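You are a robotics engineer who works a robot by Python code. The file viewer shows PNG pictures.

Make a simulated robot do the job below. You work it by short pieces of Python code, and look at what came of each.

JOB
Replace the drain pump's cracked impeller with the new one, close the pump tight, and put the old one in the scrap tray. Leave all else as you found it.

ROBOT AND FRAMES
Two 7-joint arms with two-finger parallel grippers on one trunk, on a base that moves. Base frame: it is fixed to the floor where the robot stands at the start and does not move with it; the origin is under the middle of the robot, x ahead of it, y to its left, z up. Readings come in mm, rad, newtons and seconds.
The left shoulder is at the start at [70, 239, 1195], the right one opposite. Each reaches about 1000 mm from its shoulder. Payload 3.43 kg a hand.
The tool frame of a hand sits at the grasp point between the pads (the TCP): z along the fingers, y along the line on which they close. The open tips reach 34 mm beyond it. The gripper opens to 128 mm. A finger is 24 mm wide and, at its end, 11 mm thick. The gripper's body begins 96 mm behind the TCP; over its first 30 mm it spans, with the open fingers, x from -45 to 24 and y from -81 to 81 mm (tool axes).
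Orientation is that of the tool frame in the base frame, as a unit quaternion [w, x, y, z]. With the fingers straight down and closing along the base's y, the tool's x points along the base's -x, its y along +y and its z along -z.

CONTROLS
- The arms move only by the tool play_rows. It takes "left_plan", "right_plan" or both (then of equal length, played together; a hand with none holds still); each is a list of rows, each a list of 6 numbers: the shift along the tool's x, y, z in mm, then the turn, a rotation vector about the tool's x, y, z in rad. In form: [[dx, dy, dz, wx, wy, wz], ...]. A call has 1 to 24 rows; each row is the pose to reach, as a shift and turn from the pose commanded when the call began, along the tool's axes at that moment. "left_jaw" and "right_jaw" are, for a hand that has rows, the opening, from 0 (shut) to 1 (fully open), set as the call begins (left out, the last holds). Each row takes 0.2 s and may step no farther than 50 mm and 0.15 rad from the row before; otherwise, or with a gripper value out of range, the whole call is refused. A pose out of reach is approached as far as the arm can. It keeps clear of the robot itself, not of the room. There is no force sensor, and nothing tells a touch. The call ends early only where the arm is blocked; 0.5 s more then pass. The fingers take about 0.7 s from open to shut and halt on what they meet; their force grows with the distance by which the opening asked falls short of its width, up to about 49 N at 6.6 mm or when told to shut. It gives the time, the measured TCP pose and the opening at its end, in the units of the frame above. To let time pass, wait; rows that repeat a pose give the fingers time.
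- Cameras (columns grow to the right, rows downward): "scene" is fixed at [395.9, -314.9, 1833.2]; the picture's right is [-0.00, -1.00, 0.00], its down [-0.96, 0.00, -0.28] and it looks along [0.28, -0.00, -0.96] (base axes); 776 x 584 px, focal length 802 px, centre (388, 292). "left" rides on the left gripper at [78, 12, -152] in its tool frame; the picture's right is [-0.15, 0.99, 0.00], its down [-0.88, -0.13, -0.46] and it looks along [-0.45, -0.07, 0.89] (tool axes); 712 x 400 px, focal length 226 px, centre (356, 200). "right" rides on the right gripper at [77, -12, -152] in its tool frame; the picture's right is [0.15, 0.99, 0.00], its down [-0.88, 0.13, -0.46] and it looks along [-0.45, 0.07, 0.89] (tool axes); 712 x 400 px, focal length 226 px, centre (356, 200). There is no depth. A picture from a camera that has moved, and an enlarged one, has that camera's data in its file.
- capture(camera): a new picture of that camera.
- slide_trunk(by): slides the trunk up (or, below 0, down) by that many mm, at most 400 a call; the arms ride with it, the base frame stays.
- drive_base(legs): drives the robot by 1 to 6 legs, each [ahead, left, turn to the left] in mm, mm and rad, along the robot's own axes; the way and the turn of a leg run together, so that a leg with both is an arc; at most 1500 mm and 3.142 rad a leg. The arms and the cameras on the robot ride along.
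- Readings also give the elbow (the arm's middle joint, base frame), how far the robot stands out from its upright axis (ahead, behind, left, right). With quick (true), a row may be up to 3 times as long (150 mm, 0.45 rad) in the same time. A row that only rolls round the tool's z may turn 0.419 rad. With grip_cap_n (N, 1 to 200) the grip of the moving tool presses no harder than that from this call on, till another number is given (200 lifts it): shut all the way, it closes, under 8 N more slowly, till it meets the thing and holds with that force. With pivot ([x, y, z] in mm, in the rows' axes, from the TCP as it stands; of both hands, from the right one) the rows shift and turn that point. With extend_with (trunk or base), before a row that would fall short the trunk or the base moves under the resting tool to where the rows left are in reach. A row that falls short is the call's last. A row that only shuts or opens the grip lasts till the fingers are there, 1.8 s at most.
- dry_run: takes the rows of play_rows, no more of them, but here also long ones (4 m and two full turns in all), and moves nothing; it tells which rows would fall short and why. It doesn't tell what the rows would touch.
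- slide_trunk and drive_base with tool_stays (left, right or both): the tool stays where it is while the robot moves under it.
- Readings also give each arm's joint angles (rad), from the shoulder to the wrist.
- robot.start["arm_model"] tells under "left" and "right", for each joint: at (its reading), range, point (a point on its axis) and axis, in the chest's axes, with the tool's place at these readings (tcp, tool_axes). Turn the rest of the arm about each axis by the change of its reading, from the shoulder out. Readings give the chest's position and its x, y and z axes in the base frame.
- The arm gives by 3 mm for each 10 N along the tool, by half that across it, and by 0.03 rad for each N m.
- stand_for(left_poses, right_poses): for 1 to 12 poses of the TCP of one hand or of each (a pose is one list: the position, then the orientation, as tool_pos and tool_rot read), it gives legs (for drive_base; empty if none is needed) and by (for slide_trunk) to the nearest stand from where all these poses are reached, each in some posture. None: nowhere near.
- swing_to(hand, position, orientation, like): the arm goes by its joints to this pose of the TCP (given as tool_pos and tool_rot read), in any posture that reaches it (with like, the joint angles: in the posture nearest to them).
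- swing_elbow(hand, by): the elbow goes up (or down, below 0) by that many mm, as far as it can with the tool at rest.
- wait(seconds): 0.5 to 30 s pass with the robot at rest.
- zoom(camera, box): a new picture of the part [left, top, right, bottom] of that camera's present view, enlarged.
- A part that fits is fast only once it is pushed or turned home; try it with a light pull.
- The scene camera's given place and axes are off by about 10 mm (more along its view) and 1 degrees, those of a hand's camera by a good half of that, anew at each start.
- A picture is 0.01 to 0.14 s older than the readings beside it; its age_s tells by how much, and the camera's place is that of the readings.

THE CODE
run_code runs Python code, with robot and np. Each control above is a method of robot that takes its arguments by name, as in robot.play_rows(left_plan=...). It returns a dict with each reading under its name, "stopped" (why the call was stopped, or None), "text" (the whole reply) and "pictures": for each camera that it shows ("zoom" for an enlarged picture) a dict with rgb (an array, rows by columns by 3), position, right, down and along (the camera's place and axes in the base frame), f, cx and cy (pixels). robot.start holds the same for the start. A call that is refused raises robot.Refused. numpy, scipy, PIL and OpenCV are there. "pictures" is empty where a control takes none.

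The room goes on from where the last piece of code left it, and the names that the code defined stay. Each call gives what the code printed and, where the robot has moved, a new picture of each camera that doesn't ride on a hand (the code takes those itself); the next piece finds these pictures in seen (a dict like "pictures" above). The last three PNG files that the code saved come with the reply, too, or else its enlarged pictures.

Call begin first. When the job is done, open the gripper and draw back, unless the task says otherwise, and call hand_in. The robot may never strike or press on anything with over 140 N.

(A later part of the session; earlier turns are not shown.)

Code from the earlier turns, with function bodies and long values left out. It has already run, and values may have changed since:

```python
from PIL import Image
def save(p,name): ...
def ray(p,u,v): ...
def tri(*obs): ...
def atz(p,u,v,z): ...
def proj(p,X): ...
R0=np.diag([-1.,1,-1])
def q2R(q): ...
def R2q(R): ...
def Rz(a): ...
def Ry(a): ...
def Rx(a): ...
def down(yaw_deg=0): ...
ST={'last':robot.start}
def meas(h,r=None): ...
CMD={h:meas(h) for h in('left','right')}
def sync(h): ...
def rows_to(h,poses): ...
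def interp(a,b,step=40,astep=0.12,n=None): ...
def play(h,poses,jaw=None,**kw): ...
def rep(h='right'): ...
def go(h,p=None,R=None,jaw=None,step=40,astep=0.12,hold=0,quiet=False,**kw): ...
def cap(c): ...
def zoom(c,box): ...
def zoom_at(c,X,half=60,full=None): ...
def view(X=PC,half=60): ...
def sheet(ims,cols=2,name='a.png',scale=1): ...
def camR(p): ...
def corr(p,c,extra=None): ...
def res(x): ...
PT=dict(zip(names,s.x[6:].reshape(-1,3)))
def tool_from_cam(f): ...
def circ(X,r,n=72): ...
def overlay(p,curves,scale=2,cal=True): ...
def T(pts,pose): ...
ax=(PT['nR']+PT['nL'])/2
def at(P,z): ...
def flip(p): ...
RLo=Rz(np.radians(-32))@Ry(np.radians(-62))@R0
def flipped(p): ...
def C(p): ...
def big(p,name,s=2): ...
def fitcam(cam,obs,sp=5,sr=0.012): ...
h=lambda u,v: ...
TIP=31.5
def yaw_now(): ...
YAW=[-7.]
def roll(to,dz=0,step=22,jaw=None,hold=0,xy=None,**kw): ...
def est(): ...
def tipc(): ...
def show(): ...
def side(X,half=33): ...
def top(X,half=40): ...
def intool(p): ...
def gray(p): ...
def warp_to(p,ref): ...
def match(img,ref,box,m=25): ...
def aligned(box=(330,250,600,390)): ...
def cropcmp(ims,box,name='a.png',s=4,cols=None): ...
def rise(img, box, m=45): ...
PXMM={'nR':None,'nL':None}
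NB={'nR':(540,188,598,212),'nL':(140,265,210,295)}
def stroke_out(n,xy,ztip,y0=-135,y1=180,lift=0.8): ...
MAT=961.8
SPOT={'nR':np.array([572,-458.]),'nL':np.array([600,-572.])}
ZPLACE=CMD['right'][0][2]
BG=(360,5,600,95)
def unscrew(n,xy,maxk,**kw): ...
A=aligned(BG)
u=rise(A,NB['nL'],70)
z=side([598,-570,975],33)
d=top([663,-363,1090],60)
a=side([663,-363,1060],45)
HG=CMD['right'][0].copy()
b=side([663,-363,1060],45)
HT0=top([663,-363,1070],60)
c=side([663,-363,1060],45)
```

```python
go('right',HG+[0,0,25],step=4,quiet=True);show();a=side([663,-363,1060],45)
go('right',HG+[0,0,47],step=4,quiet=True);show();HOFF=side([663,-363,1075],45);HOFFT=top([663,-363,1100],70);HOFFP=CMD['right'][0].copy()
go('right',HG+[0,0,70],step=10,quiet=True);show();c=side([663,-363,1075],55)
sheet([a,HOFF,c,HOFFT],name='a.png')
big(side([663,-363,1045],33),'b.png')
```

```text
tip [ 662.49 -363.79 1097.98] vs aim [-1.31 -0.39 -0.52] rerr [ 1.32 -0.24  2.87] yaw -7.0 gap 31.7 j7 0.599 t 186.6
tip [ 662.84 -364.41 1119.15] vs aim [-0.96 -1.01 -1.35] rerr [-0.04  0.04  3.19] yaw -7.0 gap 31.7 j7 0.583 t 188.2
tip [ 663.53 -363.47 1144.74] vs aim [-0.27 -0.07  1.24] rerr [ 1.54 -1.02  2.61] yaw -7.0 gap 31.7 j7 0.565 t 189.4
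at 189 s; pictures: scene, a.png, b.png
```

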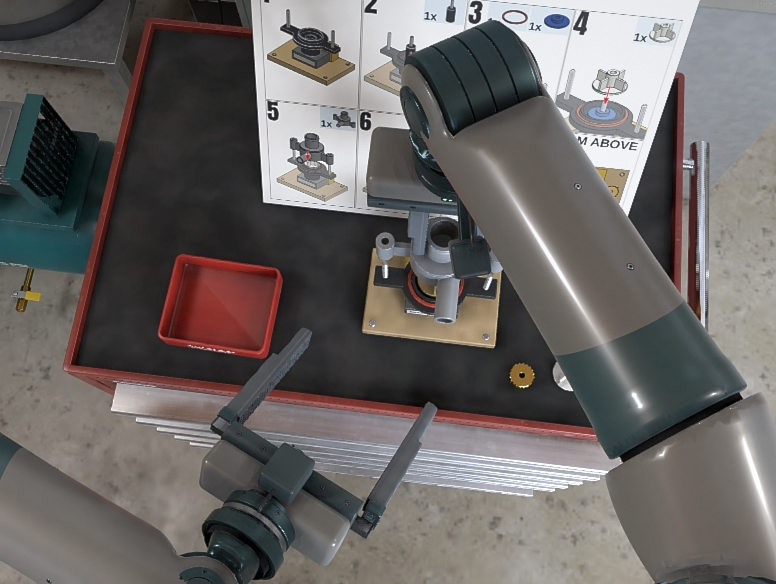

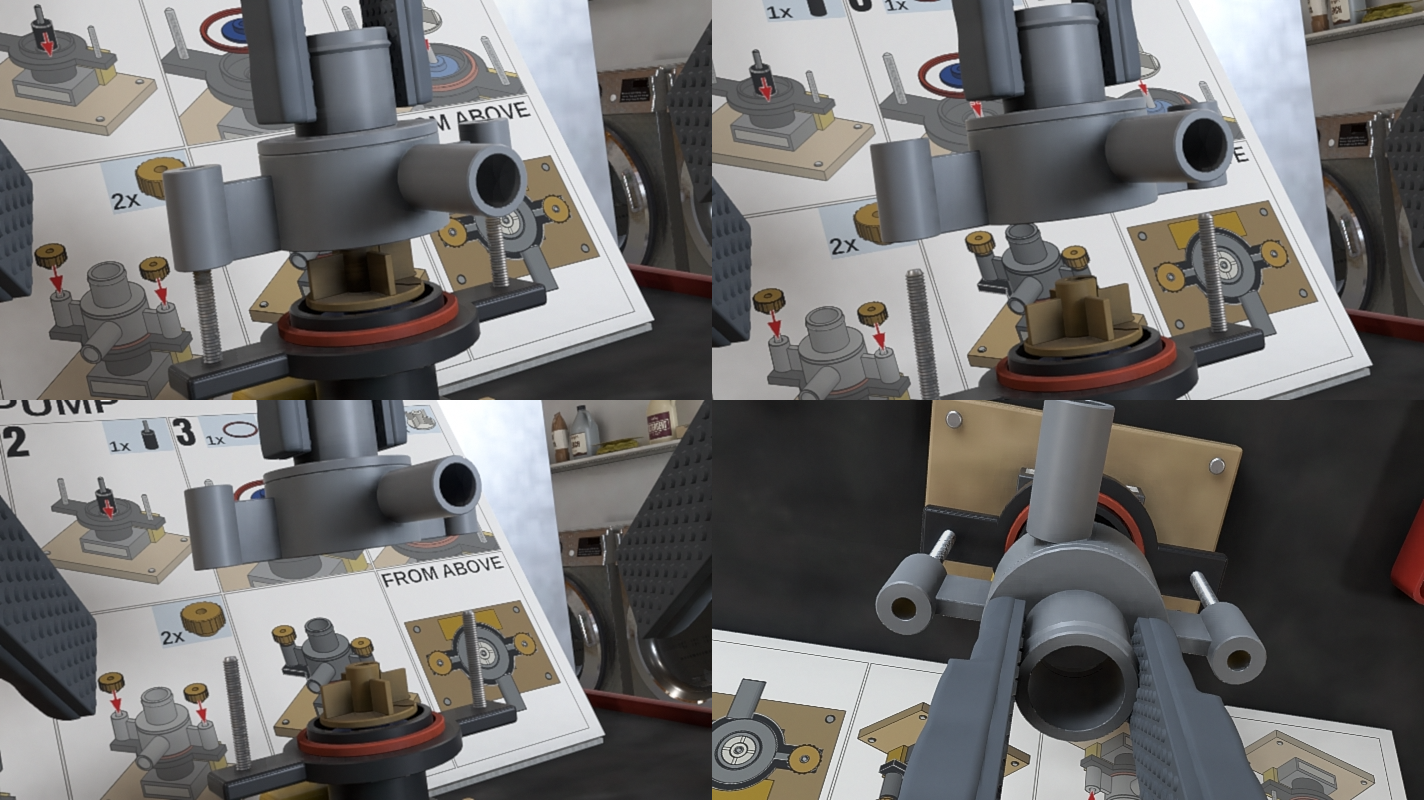

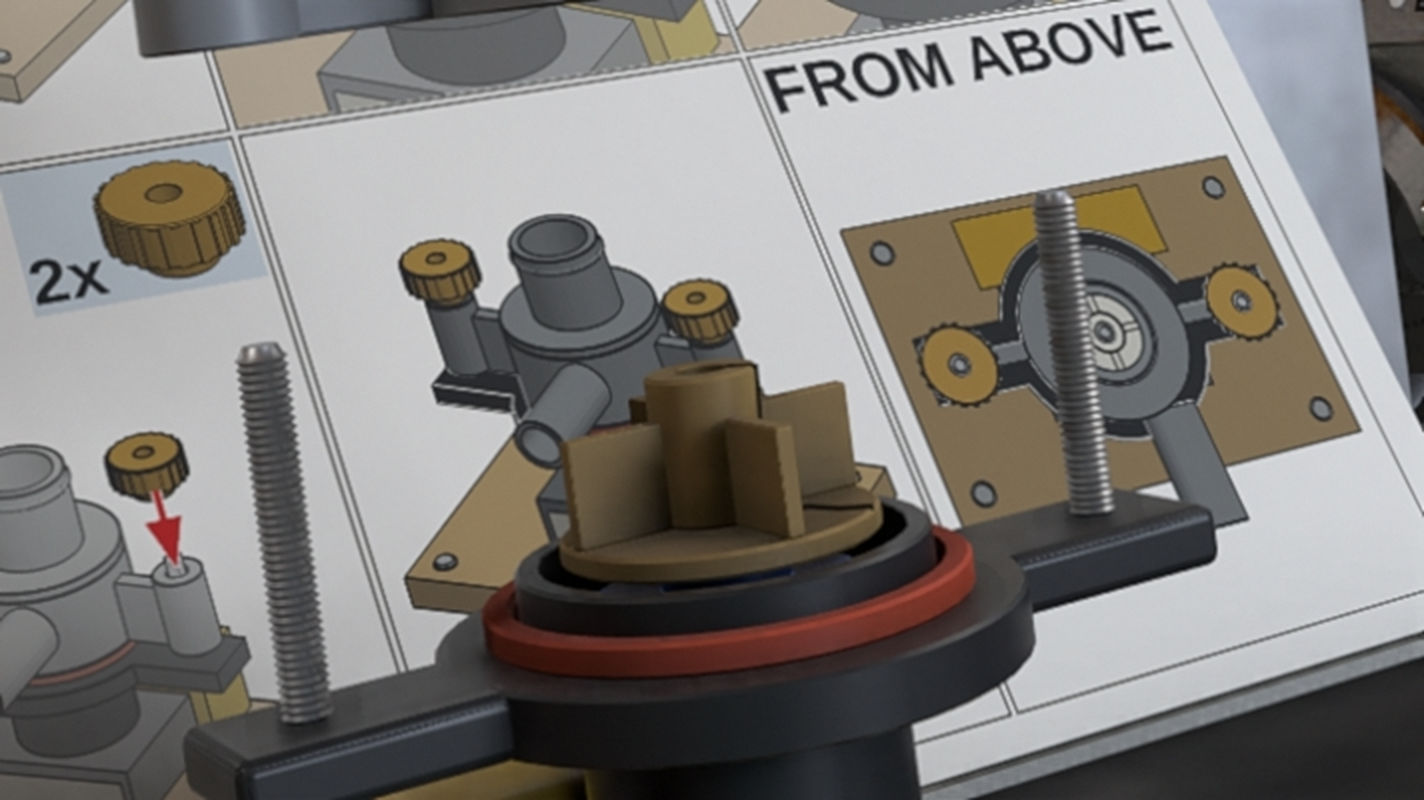

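```python
OLDREF=side([663,-363,1045],33)
cv=[circ(at(ax,1028.5),29.5),circ(at(ax,1032),29.5),circ(at(ax,1032+70),29.5),circ(at(PT['nL'],1032+70),9),circ(at(PT['nL'],1073),3),circ(at(PT['nR'],1073),3),circ(at(ax,1058),7),circ(at(ax,1037),19.5)]
Image.fromarray(overlay(side([663,-363,1065],42),cv)).save('a.png')
HS=np.array([685,-535.])
go('right',[HS[0],HS[1],HG[2]+70],step=25,quiet=True)
go('right',[HS[0],HS[1],MAT+42+TIP+8],step=20,quiet=True);show()
z=side([685,-535,985],36)
Image.fromarray(overlay(z,[circ([685,-535,MAT],29.5)])).save('b.png')
```

```text
tip [ 685.17 -534.72 1013.21] vs aim [0.17 0.28 1.41] rerr [ 1.43 -0.66  0.89] yaw -7.0 gap 31.7 j7 0.227 t 193.5
at 193 s; pictures: scene, a.png, b.png
```

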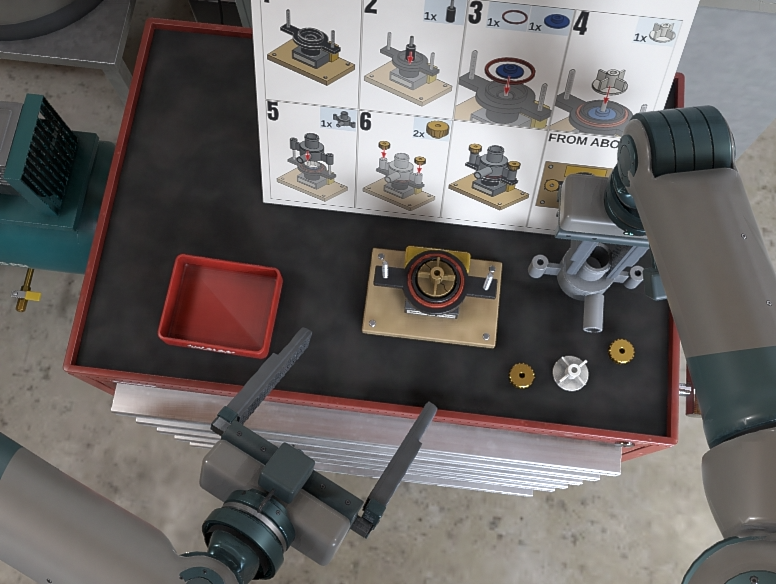

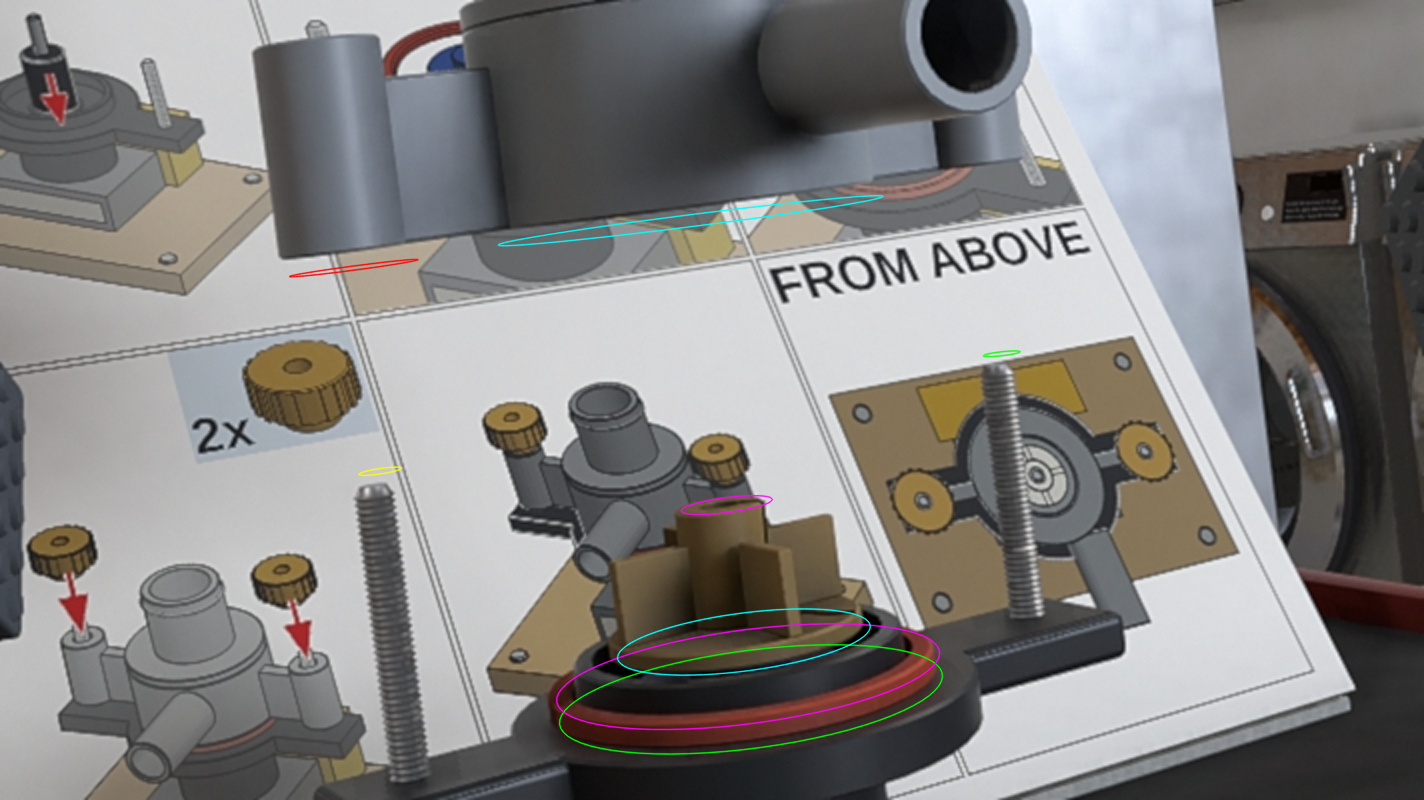

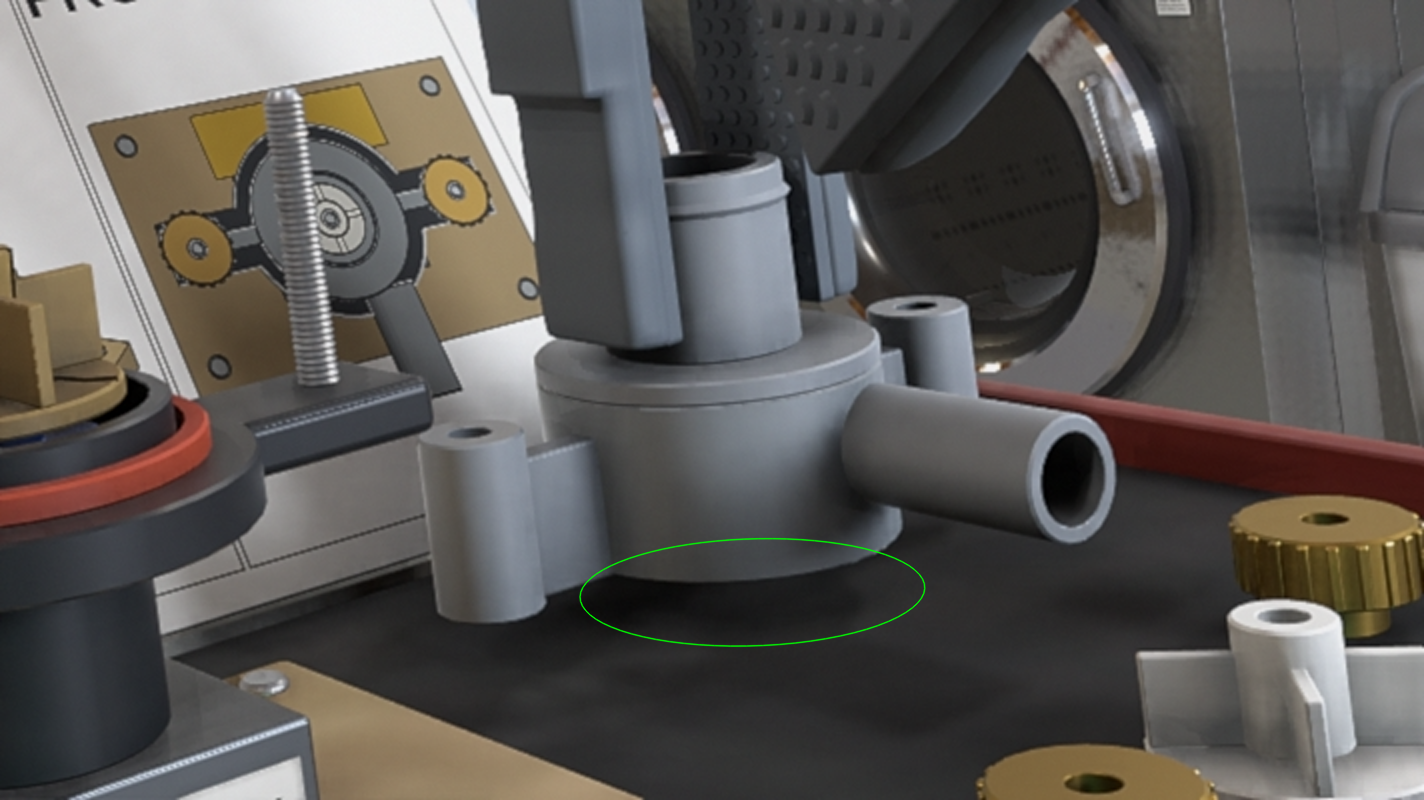

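```python
def track(p,ref,box,bg,m=60):
    w=warp_to(p,ref);d0,s0=match(w,ref,bg,20);d,s=match(w,ref,box,m);return d-d0,s0,s
z0=z;pm=proj(C(z0),[685,-535,970])[1]-proj(C(z0),[685,-535,971])[1]
tot=0
for dz in (8,2,1.2,1.2):
    go('right',CMD['right'][0]-[0,0,dz],step=4,hold=1,quiet=True);tot+=dz
    z=side([685,-535,985],36);d=track(z,z0,(490,195,570,280),(30,20,220,200));print(tot,d[0]/pm,d[1:])
    if tot-d[0][1]/pm>0.8 and tot>9:break
show();big(z,'a.png',1)
```

```text
8 [0.96 9.86] (0.9875655770301819, 0.9050337076187134)
10 [ 1.77 11.87] (0.9921592473983765, 0.9098832011222839)
11.2 [ 2.61 12.59] (0.9938386082649231, 0.9126032590866089)
12.399999999999999 [ 1.91 12.55] (0.9878044724464417, 0.9068433046340942)
tip [ 684.61 -534.96 1001.01] vs aim [-0.39  0.04  1.61] rerr [-0.01 -2.    3.88] yaw -7.0 gap 31.7 j7 0.229 t 196.3
at 196 s; pictures: scene, a.png
```

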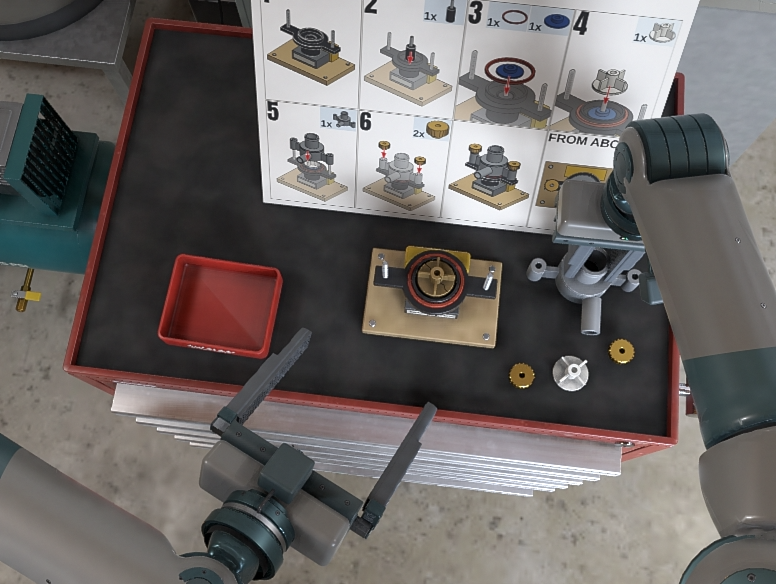

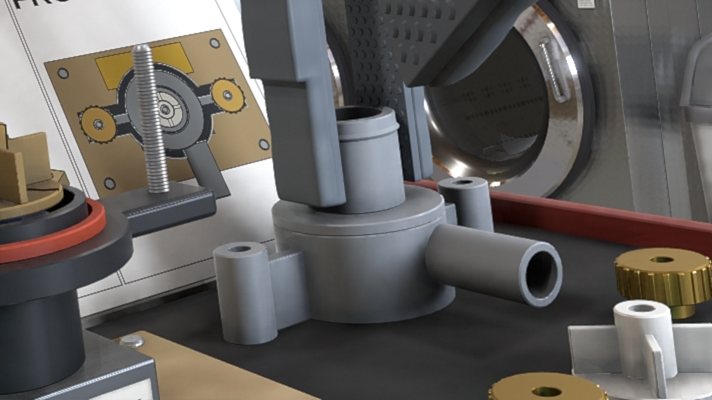

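```python
HPLACE=CMD['right'][0]+[0,0,0.8]
go('right',HPLACE,quiet=True)
HT1=top([685,-535,1000],60)
go('right',jaw=50/128,hold=3,quiet=True)
go('right',CMD['right'][0]+[0,0,45],step=15,quiet=True)
go('right',[685,-535,1140],quiet=True)
go('right',[735,-361,1125],jaw=60/128,quiet=True);show()
O1=top([663.6,-363,1050],33);big(O1,'a.png')
go('right',[663.6,-363,1125],quiet=True);show()
O2=top([663.6,-363,1050],33);big(O2,'b.png')
O3=zoom('scene',[385,235,485,315])
```

```text
tip [ 734.62 -363.44 1093.26] vs aim [-0.38 -2.44 -0.24] rerr [1.35 1.22 2.19] yaw -7.0 gap 60.0 j7 0.478 t 201.5
tip [ 662.94 -362.35 1092.14] vs aim [-0.66  0.65 -1.36] rerr [ 2.35 -1.03  2.17] yaw -7.0 gap 60.0 j7 0.654 t 203.1
at 203 s; pictures: scene, a.png, b.png
```

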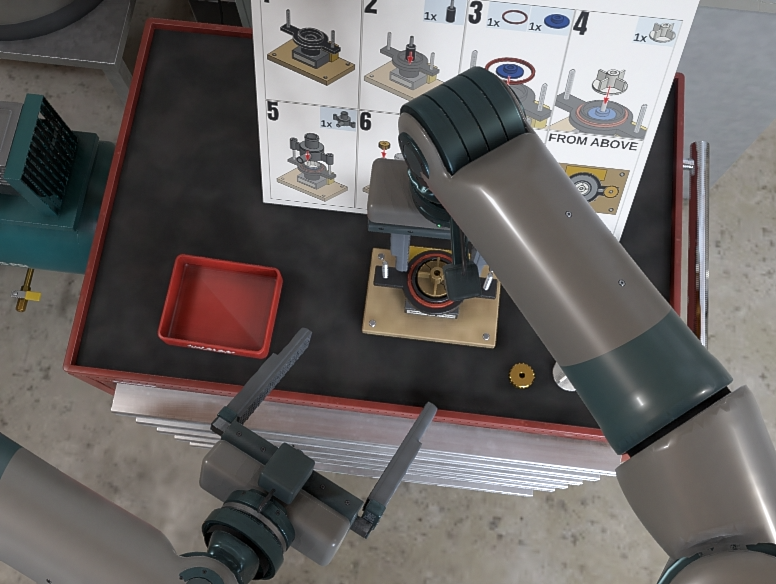

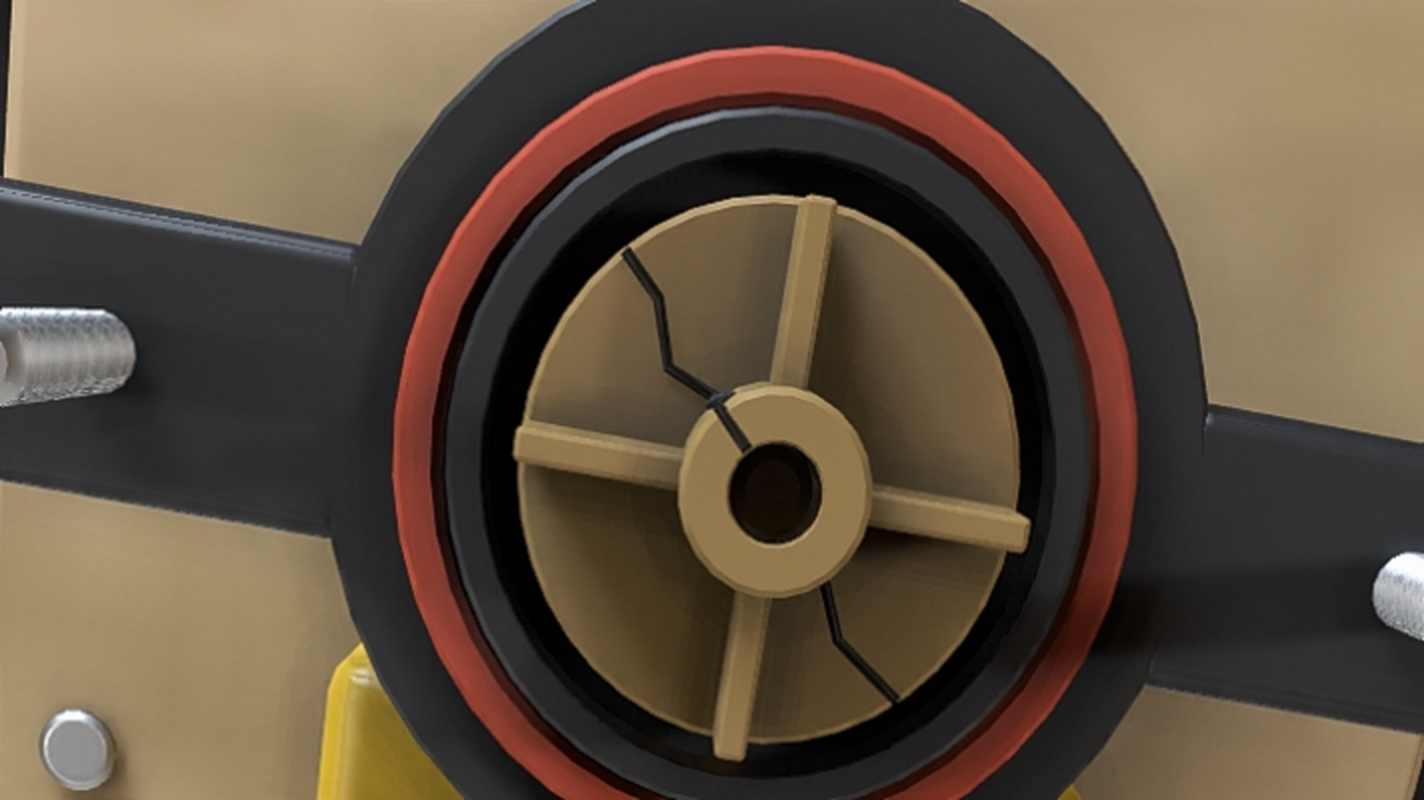

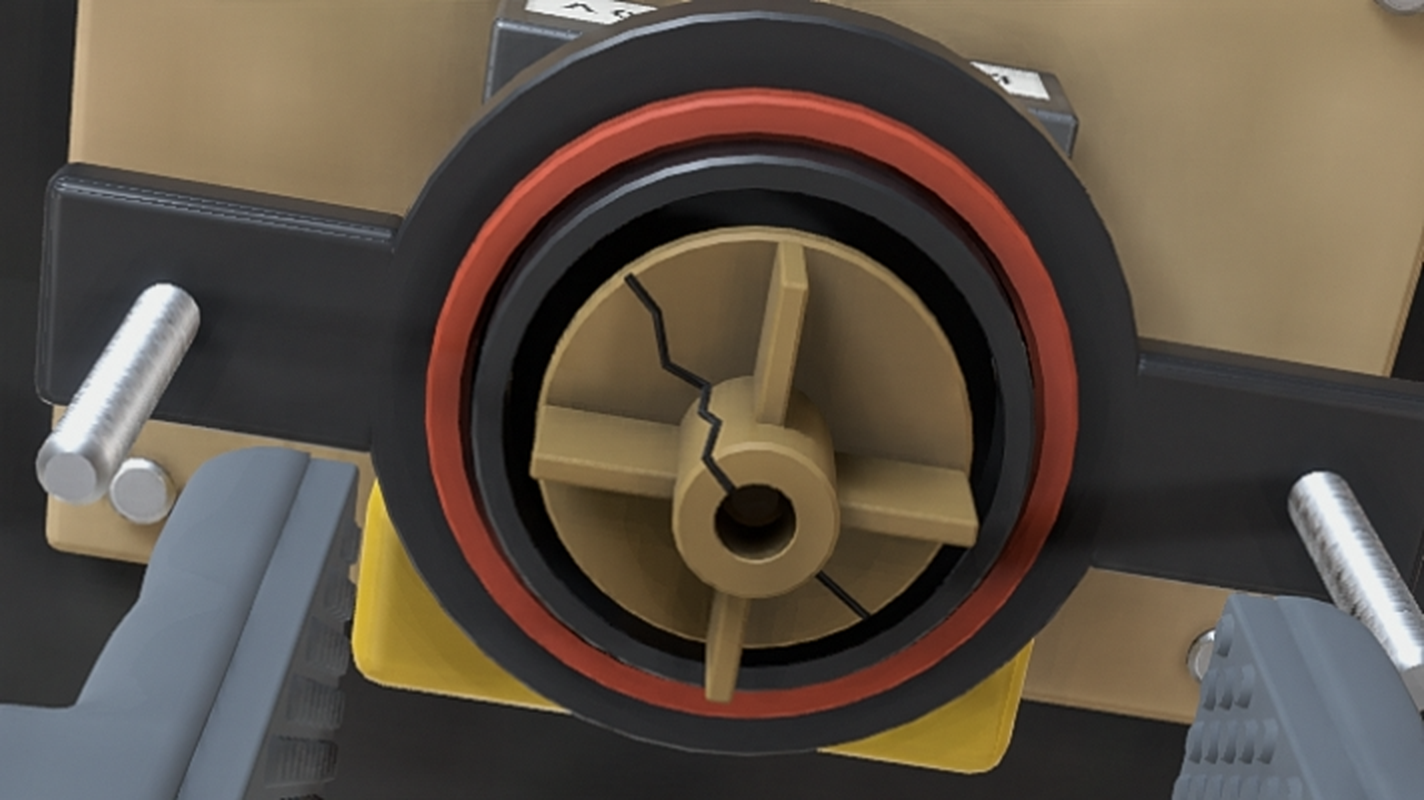

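```python
print('hub top',tri((C(O1),775/2,493/2),(C(O2),755/2,520/2),(C(OLDREF),700/2,370/2)))
for O,a_,b_ in((O1,(517,442),(1028,533)),(O2,(533,465),(975,534))):
    A_=atz(C(O),a_[0]/2,a_[1]/2,1052.5);B_=atz(C(O),b_[0]/2,b_[1]/2,1052.5);d=B_-A_;print((A_+B_)/2,np.linalg.norm(d),np.degrees(np.arctan2(-d[0],d[1])))
go('right',[663.8,-363.3,1110],jaw=50/128,quiet=True)
go('right',[663.8,-363.3,1040+TIP],step=10,quiet=True);show()
a=side([663,-363,1050],33);b=top([663.6,-363,1050],40)
sheet([a,b],name='a.png')
```

```text
hub top (array([ 664.86, -362.97, 1057.82]), [0.34, 0.41, 0.45])
[ 664.89 -363.18 1052.5 ] 37.95814332092554 -6.877548964152363
[ 664.64 -362.9  1052.5 ] 37.832488378066095 -7.084722764839207
tip [ 663.2  -364.04 1041.15] vs aim [-0.6  -0.74  1.15] rerr [5.3  0.26 3.03] yaw -7.0 gap 50.2 j7 0.677 t 205.2
at 205 s; pictures: scene, a.png
```

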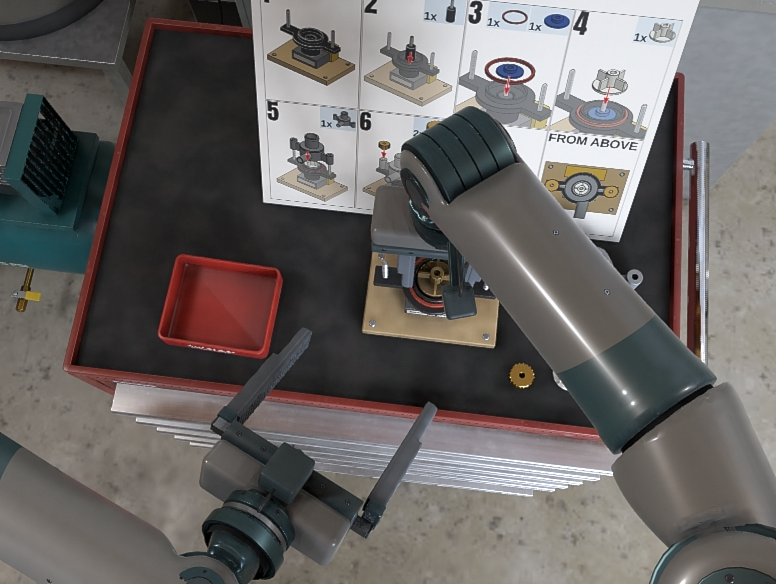

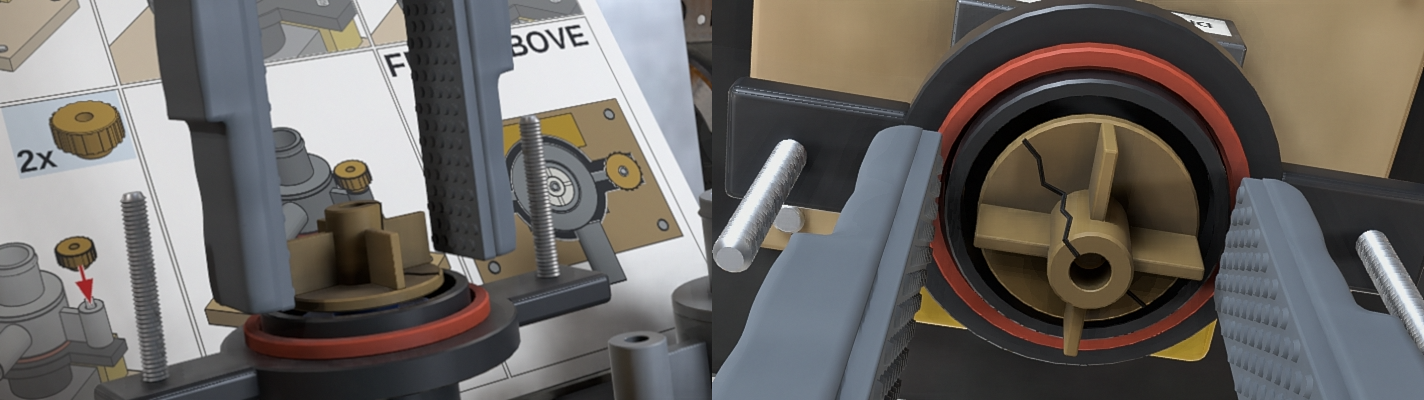

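```python
print(atz(intool(b),1089-712,270,TIP-17.5),atz(C(b),1089-712,270,1057.8))
go('right',[664.4,-362.9,1040+TIP],quiet=True)
go('right',jaw=0,hold=6,quiet=True,grip_cap_n=35);show()
IG=CMD['right'][0].copy()
I0=side([663,-363,1050],33);IT0=top([663.6,-363,1050],40)
pm=proj(C(I0),[663,-363,1050])[1]-proj(C(I0),[663,-363,1051])[1]
IB=(335,195,410,290);IBG=(10,95,150,390)
L=[I0]
for dz in (2,4):
    go('right',IG+[0,0,dz],step=1,hold=1,quiet=True);show()
    z=side([663,-363,1050],33);d=track(z,I0,IB,IBG);print(dz,d[0]/pm,d[1:]);L.append(z)
cropcmp(L,(220,160,500,370),s=2)
big(IT0,'b.png',1)
```

```text
[-1.44  1.04 14.  ] [ 665.19 -363.22 1057.8 ]
tip [ 661.76 -363.73 1041.61] vs aim [-2.64 -0.83  1.61] rerr [-1.1   3.18  1.7 ] yaw -7.0 gap 37.4 j7 0.686 t 207.5
tip [ 662.86 -365.01 1043.22] vs aim [-1.54 -2.11  1.22] rerr [-1.88  4.26  3.8 ] yaw -7.0 gap 37.4 j7 0.684 t 208.3
2 [-0.21 -1.48] (0.9991528391838074, 0.9934037923812866)
tip [ 662.83 -364.2  1044.31] vs aim [-1.57 -1.3   0.31] rerr [-0.71  4.39  2.48] yaw -7.0 gap 37.4 j7 0.684 t 209.3
4 [-0.78 -3.03] (0.9996290802955627, 0.9899091720581055)
at 209 s; pictures: scene, a.png, b.png
```

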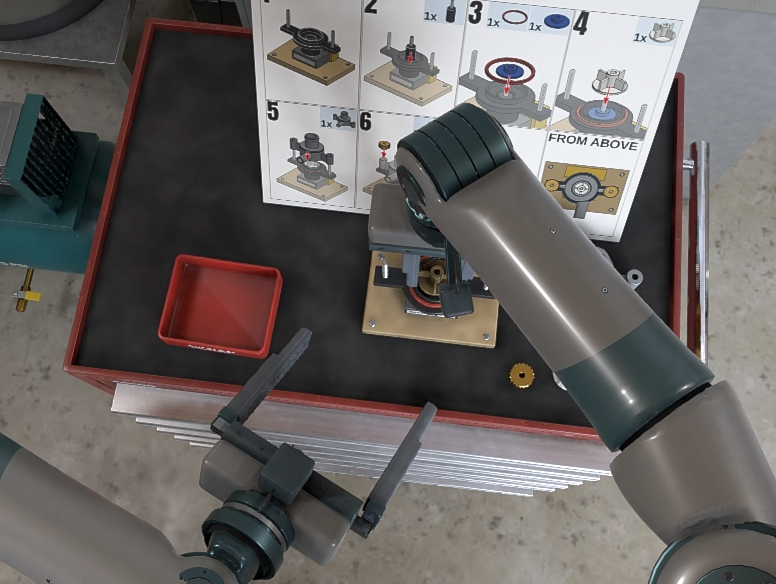

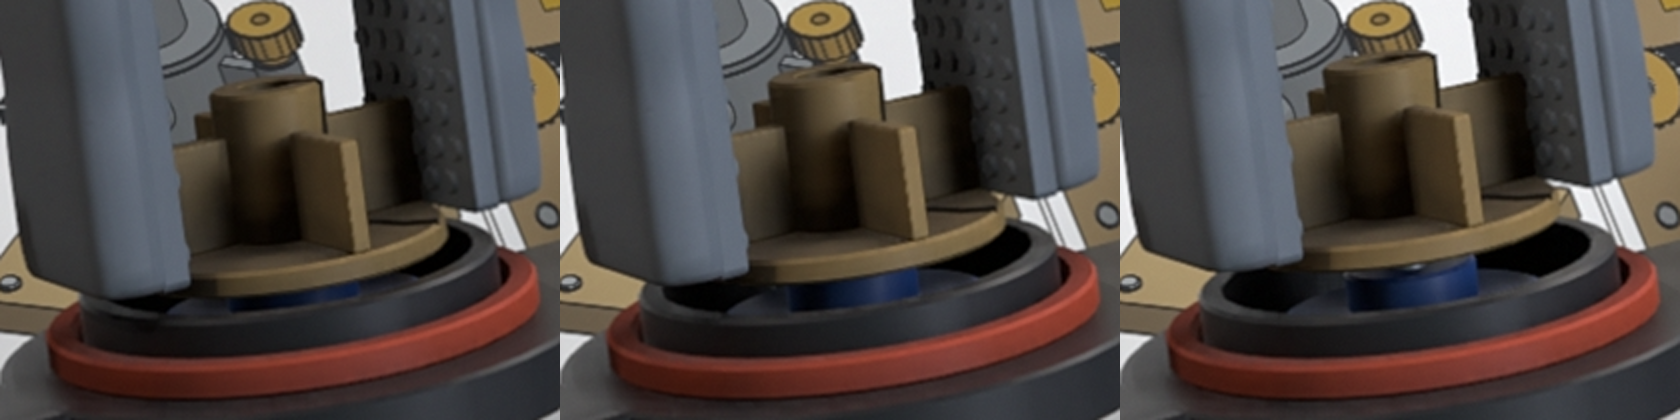

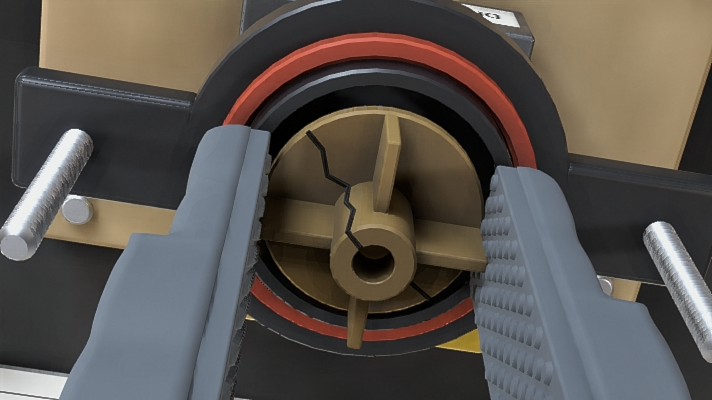

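```python
L=[];ILOG={}
for dz in (8,12,17,24):
    go('right',IG+[0,0,dz],step=1.5,hold=1,quiet=True);show()
    z=side([663,-363,1050],33);d=track(z,I0,IB,IBG,110);print(dz,d[0]/pm,d[1:]);L.append(z);ILOG[dz]=(z,top([663.6,-363,1050],40))
cropcmp(L,(220,90,500,370),s=2,cols=2)
```

```text
tip [ 664.15 -362.58 1048.73] vs aim [-0.25  0.32  0.73] rerr [-1.19  1.57  5.08] yaw -7.0 gap 37.4 j7 0.684 t 210.2
8 [-1.07 -7.21] (0.9986376762390137, 0.9732885956764221)
tip [ 662.6  -363.53 1052.52] vs aim [-1.8  -0.63  0.52] rerr [-2.75  2.96  1.79] yaw -7.0 gap 37.4 j7 0.679 t 211.2
12 [ -1.84 -11.36] (0.9985488653182983, 0.9142912030220032)
tip [ 663.63 -364.12 1056.55] vs aim [-0.77 -1.22 -0.45] rerr [-0.85  3.85  2.46] yaw -7.0 gap 37.4 j7 0.675 t 212.2
17 [ -2.34 -15.34] (0.9982157945632935, 0.9074878692626953)
tip [ 662.12 -362.8  1064.05] vs aim [-2.28  0.1   0.05] rerr [-0.02  3.91  2.01] yaw -7.0 gap 37.4 j7 0.672 t 213.8
24 [ -3.07 -22.65] (0.9975444674491882, 0.8879639506340027)
at 214 s; pictures: scene, a.png
```

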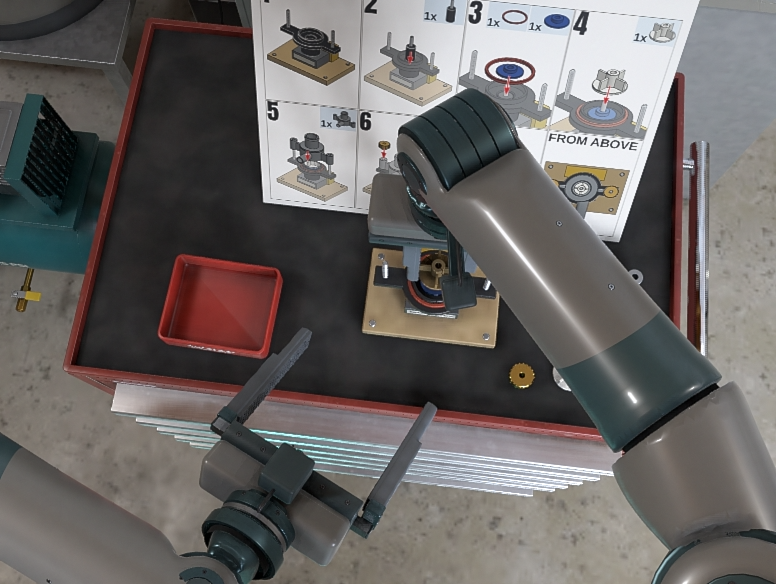

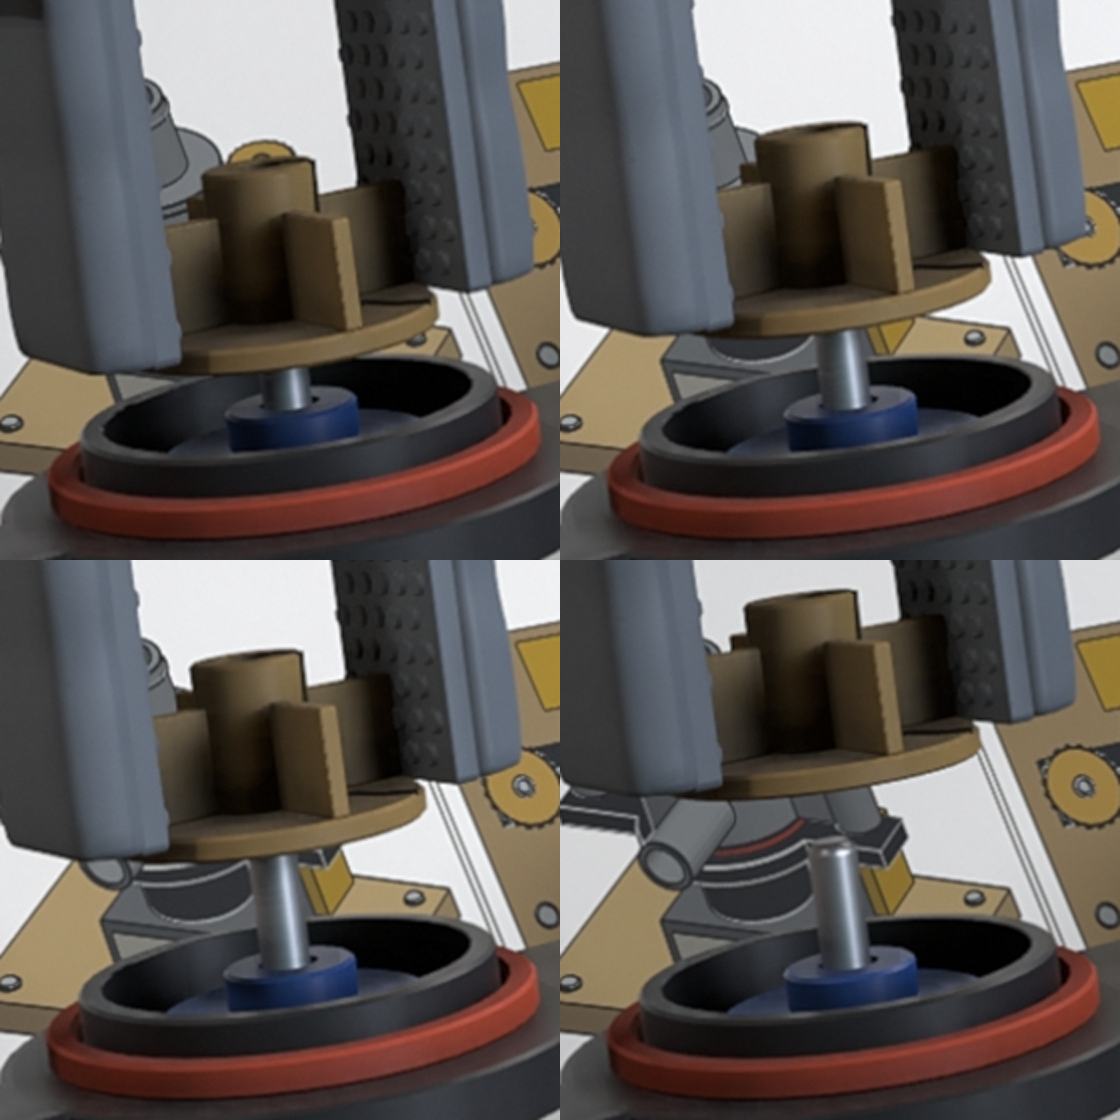

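```python
go('right',[664.4,-362.9,1140],step=20,quiet=True)
LOBS=(CMD['left'][0].copy(),CMD['left'][1].copy())
tgt=np.array([480,30,1150.])
d=robot.dry_run(left_plan=rows_to('left',interp(CMD['left'],(tgt,RLo))))['text'];print(d)
if 'every row' in d:
    go('left',[490,-230,1130]);r=go('left',tgt);print(r['left_elbow'])
    r=go('right',[650,-130,1140],step=30);print(r['right_elbow']);show()
    f=cap('right');z=zoom_at('right',[650,-130,980],90,f);big(z,'a.png',1);TR=z
```

```text
left hand would fall short: row 6, 7, 8 (row 6: joint 4 at its end (1 is at the shoulder); short by 8.0 mm and 0.0 rad; the last pose is in reach with the trunk moved by -150.0 mm; with extend_with the robot looks for a place from which the rows are in reach)
at 215 s; pictures: scene
```

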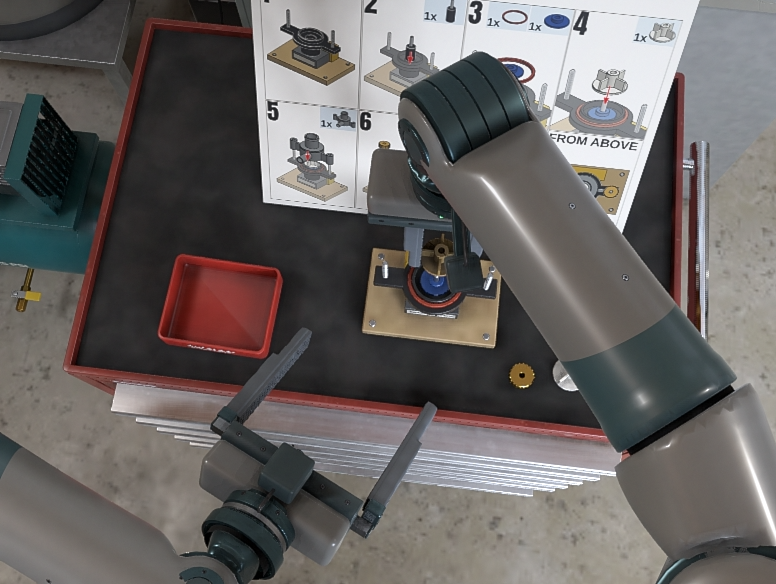

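```python
LPARK=(np.array([520,110,1220.]),R0)
poses=interp(CMD['left'],LPARK)
d=robot.dry_run(left_plan=rows_to('left',poses))['text'];print(d)
if 'every row' in d:
    r=go('left',*LPARK);print(r['left_elbow'])
    r=go('right',[650,-130,1140],step=30);print(r['right_elbow']);show()
    f=cap('right');z=zoom_at('right',[650,-130,980],90,f);big(z,'a.png',1);TR=z
```

```text
every row is in reach
left t 218.4 pos [ 521.   111.5 1219.2] err [ 1.   1.5 -0.8] rerr(mrad) [-2. -2. -2.] gap 127.9 j [ 2.03  0.52 -1.46  1.8  -1.1   1.79 -1.79]
[416.6, 426.2, 1370.5]
right t 220.6 pos [ 652.9 -206.6 1140. ] err [  2.9 -76.6   0. ] rerr(mrad) [ 3.63 -6.23  4.07] gap 37.4 j [-1.15  2.55  1.39  1.51  1.91 -1.64  1.02]
[415.5, -450.3, 1340.5]
tip [ 652.58 -206.85 1108.03] vs aim [  2.58 -76.85  -0.47] rerr [ 0.51 -7.25  5.27] yaw -7.0 gap 37.4 j7 1.021 t 220.6
at 221 s; pictures: scene, a.png
```

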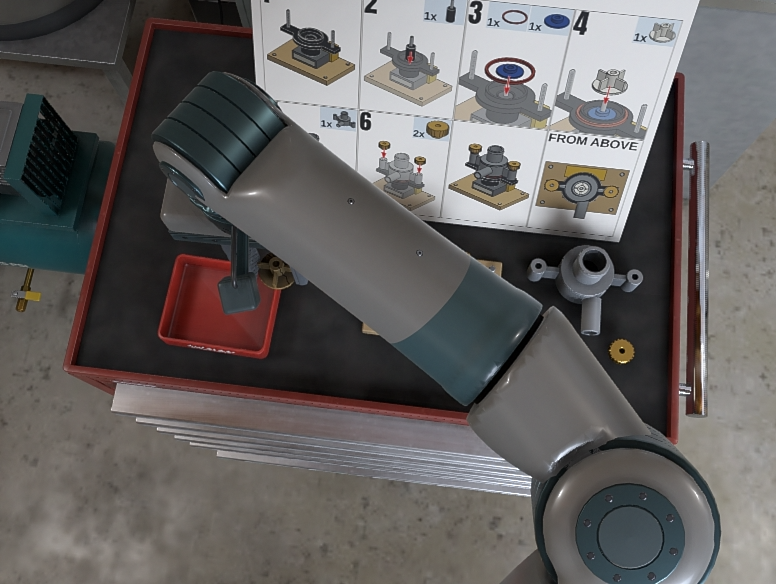

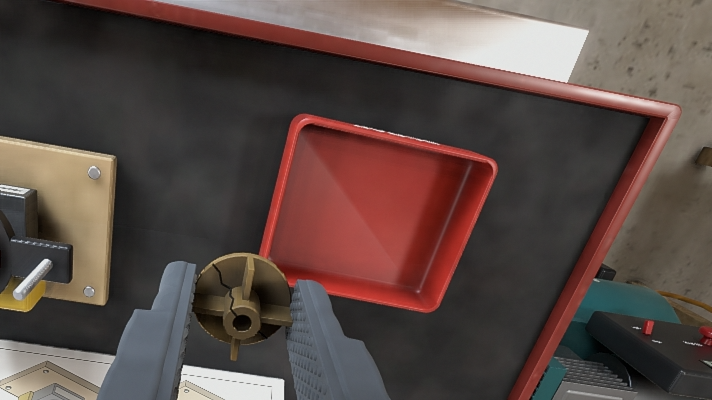

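```python
print(ST['last']['text'])
def sync(h):
    if h=='right':
        p,R,f=est();p2,R2=meas(h);CMD[h]=((p+p2)/2,R2)
    else:CMD[h]=meas(h)
sync('right')
for tgt in ([650,-130,1140],[650,-135,1050],[650,-135,1000],[630,-140,1000]):
    print(tgt,robot.dry_run(right_plan=rows_to('right',interp(CMD['right'],(np.array(tgt,float),down(-7)),20)))['text'])
```

```text
t: 220.6
left_tool_pos: [520.3, 112.2, 1220.8]
left_tool_rot: [0.001, 0.001, 1.0, -0.002]
left_finger_gap: 127.9
left_joint angles: [2.03, 0.52, -1.461, 1.798, -1.1, 1.791, -1.789]
left_elbow: [420.1, 423.1, 1369.4]
right_tool_pos: [652.9, -206.6, 1140.0]
right_tool_rot: [0.003, 0.059, 0.998, 0.002]
right_finger_gap: 37.4
right_joint angles: [-1.15, 2.553, 1.389, 1.51, 1.909, -1.642, 1.021]
right_elbow: [415.5, -450.3, 1340.5]
right hand out of reach, approached as far as the arm can: row 6 (row 6: joint 1, 2 at its end (1 is at the shoulder); short by 20.0 mm and 0.0 rad)
right joints allow a turn about the tool's z of: [1.92, -4.014]
trunk travel left (down, up): [-675.0, 265.0]
robot x, y, heading: [-1.9, 0.1, 0.003]
stands out: [706.0, 299.0, 494.0, 531.0]
chest position: [4.8, 1.0, 1193.2]
chest axes: [[1.0, 0.0, -0.0043], [0.0, 1.0, 0.0003], [0.0043, -0.0003, 1.0]]
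[650, -130, 1140] right hand would fall short: row 1, 2, 3, 4 (row 1: joint 1, 2 at its end (1 is at the shoulder); short by 17.0 mm and 0.0 rad; another posture of the arm reaches the last pose; with extend_with the robot looks for a place from which the rows are in reach)
[650, -135, 1050] right hand would fall short: row 1, 2, 3, 4, 5, 6 (row 1: joint 1, 2 at its end (1 is at the shoulder); short by 10.0 mm and 0.0 rad; another posture of the arm reaches the last pose; with extend_with the robot looks for a place from which the rows are in reach)
[650, -135, 1000] right hand would fall short: row 1, 2, 3, 4, 5, 6, 7, 8 (row 1: joint 1, 2 at its end (1 is at the shoulder); short by 10.0 mm and 0.0 rad; another posture of the arm reaches the last pose; with extend_with the robot looks for a place from which the rows are in reach)
[630, -140, 1000] right hand would fall short: row 2, 3, 4, 5, 6, 7, 8 (row 2: joint 1, 2 at its end (1 is at the shoulder); short by 19.0 mm and 0.0 rad; another posture of the arm reaches the last pose; with extend_with the robot looks for a place from which the rows are in reach)
at 221 s; pictures: scene
```

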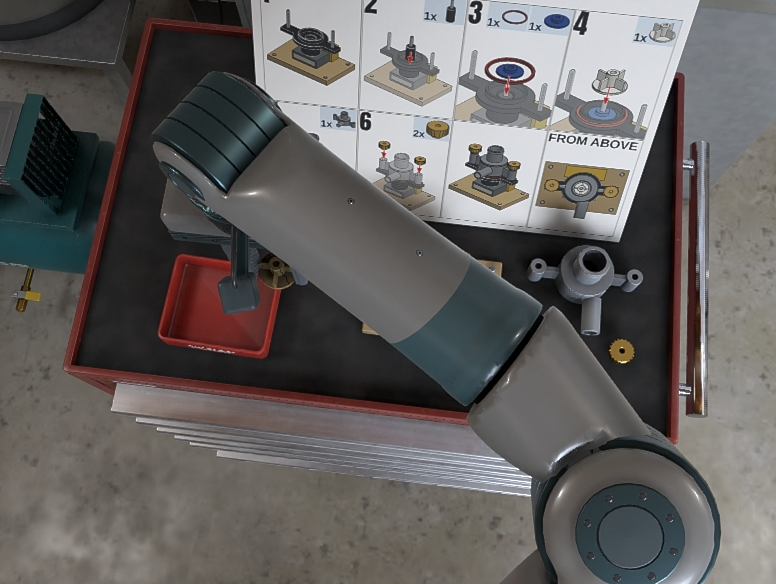

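```python
def play(h,poses,jaw=None,**kw):
    r=None
    for i in range(0,len(poses),24):
        ch=poses[i:i+24];a={h+'_plan':rows_to(h,ch)}
        if jaw is not None and i==0:a[h+'_jaw']=float(jaw)
        r=robot.play_rows(**a,**kw);ST['last']=r
        if not r['stopped'] and 'out of reach' in r['text']:r['stopped']=[l for l in r['text'].split('\n') if 'out of reach' in l][0]
        if r['stopped']:
            print('STOPPED',r['stopped']);sync(h);raise RuntimeError('stopped')
        CMD[h]=ch[-1]
    return r
print([atz(C(TR),u,v,995) for u,v in((297,114),(498,160),(434,312),(260,278))])
go('right',[645,-225,1140],down(-7),quiet=True);YAW[0]=-7
roll(-97,step=15)
RT=Rx(np.radians(13))@down(-97)
P1=(np.array([645,-200,1080.]),RT);P2=(np.array([645,-148,1055.]),RT);P3=(np.array([645,-148,1000.]),RT)
d=robot.dry_run(right_plan=rows_to('right',interp(CMD['right'],P1,20)+interp(P1,P2,20)+interp(P2,P3,20)))['text'];print(d)
if 'every row' in d:
    go('right',*P1,step=20,quiet=True);go('right',*P2,step=20);show()
    TR2=top([645,-140,975],90);big(TR2,'a.png',1)
```

```text
[array([ 594.19, -178.67,  995.  ]), array([612.99, -64.11, 995.  ]), array([708.35, -78.53, 995.  ]), array([ 689.8 , -192.03,  995.  ])]
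right hand would fall short: row 9, 10 (row 9: joint 1, 2 at its end (1 is at the shoulder); short by 19.0 mm and 0.0 rad; another posture of the arm reaches the last pose; with extend_with the robot looks for a place from which the rows are in reach)
at 223 s; pictures: scene
```

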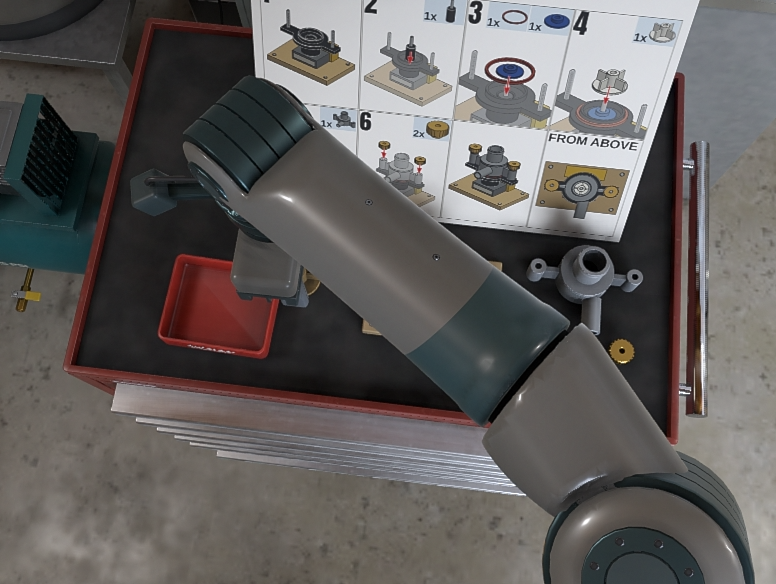

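```python
for t,x,y in((15,645,-158),(17,645,-156),(19,645,-155),(21,645,-155)):
    RT=Rx(np.radians(t))@down(-97)
    P1=(np.array([x,-200,1080.]),RT);P2=(np.array([x,y,1055.]),RT);P3=(np.array([x,y,1000.]),RT)
    d=robot.dry_run(right_plan=rows_to('right',interp(CMD['right'],P1,20)+interp(P1,P2,20)+interp(P2,P3,20)))['text'];print(t,x,y,d)
```

```text
15 645 -158 every row is in reach
17 645 -156 every row is in reach
19 645 -155 every row is in reach
21 645 -155 every row is in reach
at 223 s; pictures: scene
```

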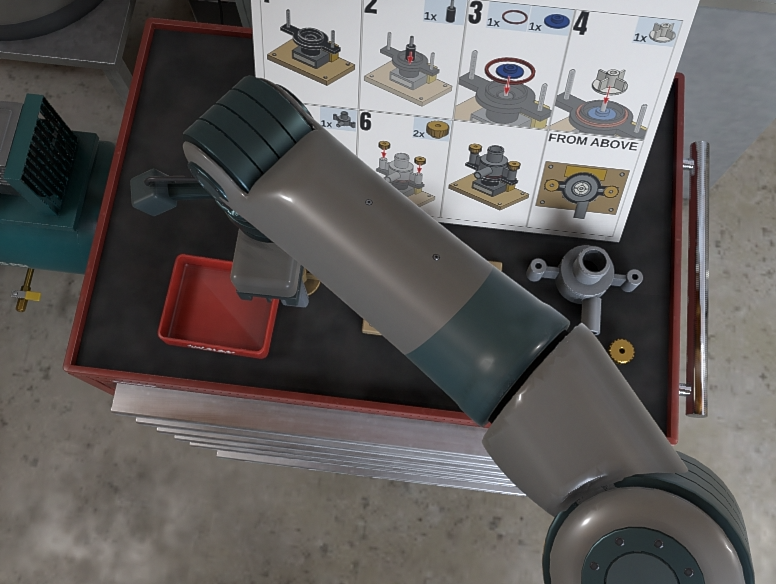

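```python
RT=Rx(np.radians(16))@down(-97)
go('right',[647,-200,1080],RT,step=20,quiet=True);go('right',[647,-157,1055],RT,step=20,quiet=True)
go('right',[647,-157,1030],step=10);show()
TR2=top([647,-140,975],75);big(TR2,'a.png',1)
save(zoom('scene',[140,230,320,370]),'b.png')
```

```text
right t 226.8 pos [ 648.6 -158.3 1030.5] err [ 1.6 -1.3  0.5] rerr(mrad) [-1.81  4.39 -0.09] gap 37.4 j [-1.14  2.54  1.06  1.63  2.12 -1.1   2.51]
tip [ 647.85 -149.85 1000.43] vs aim [ 0.85 -1.54  0.71] rerr [-1.82  2.67  1.55] yaw -97.0 gap 37.4 j7 2.51 t 226.8
at 227 s; pictures: scene, a.png, b.png
```

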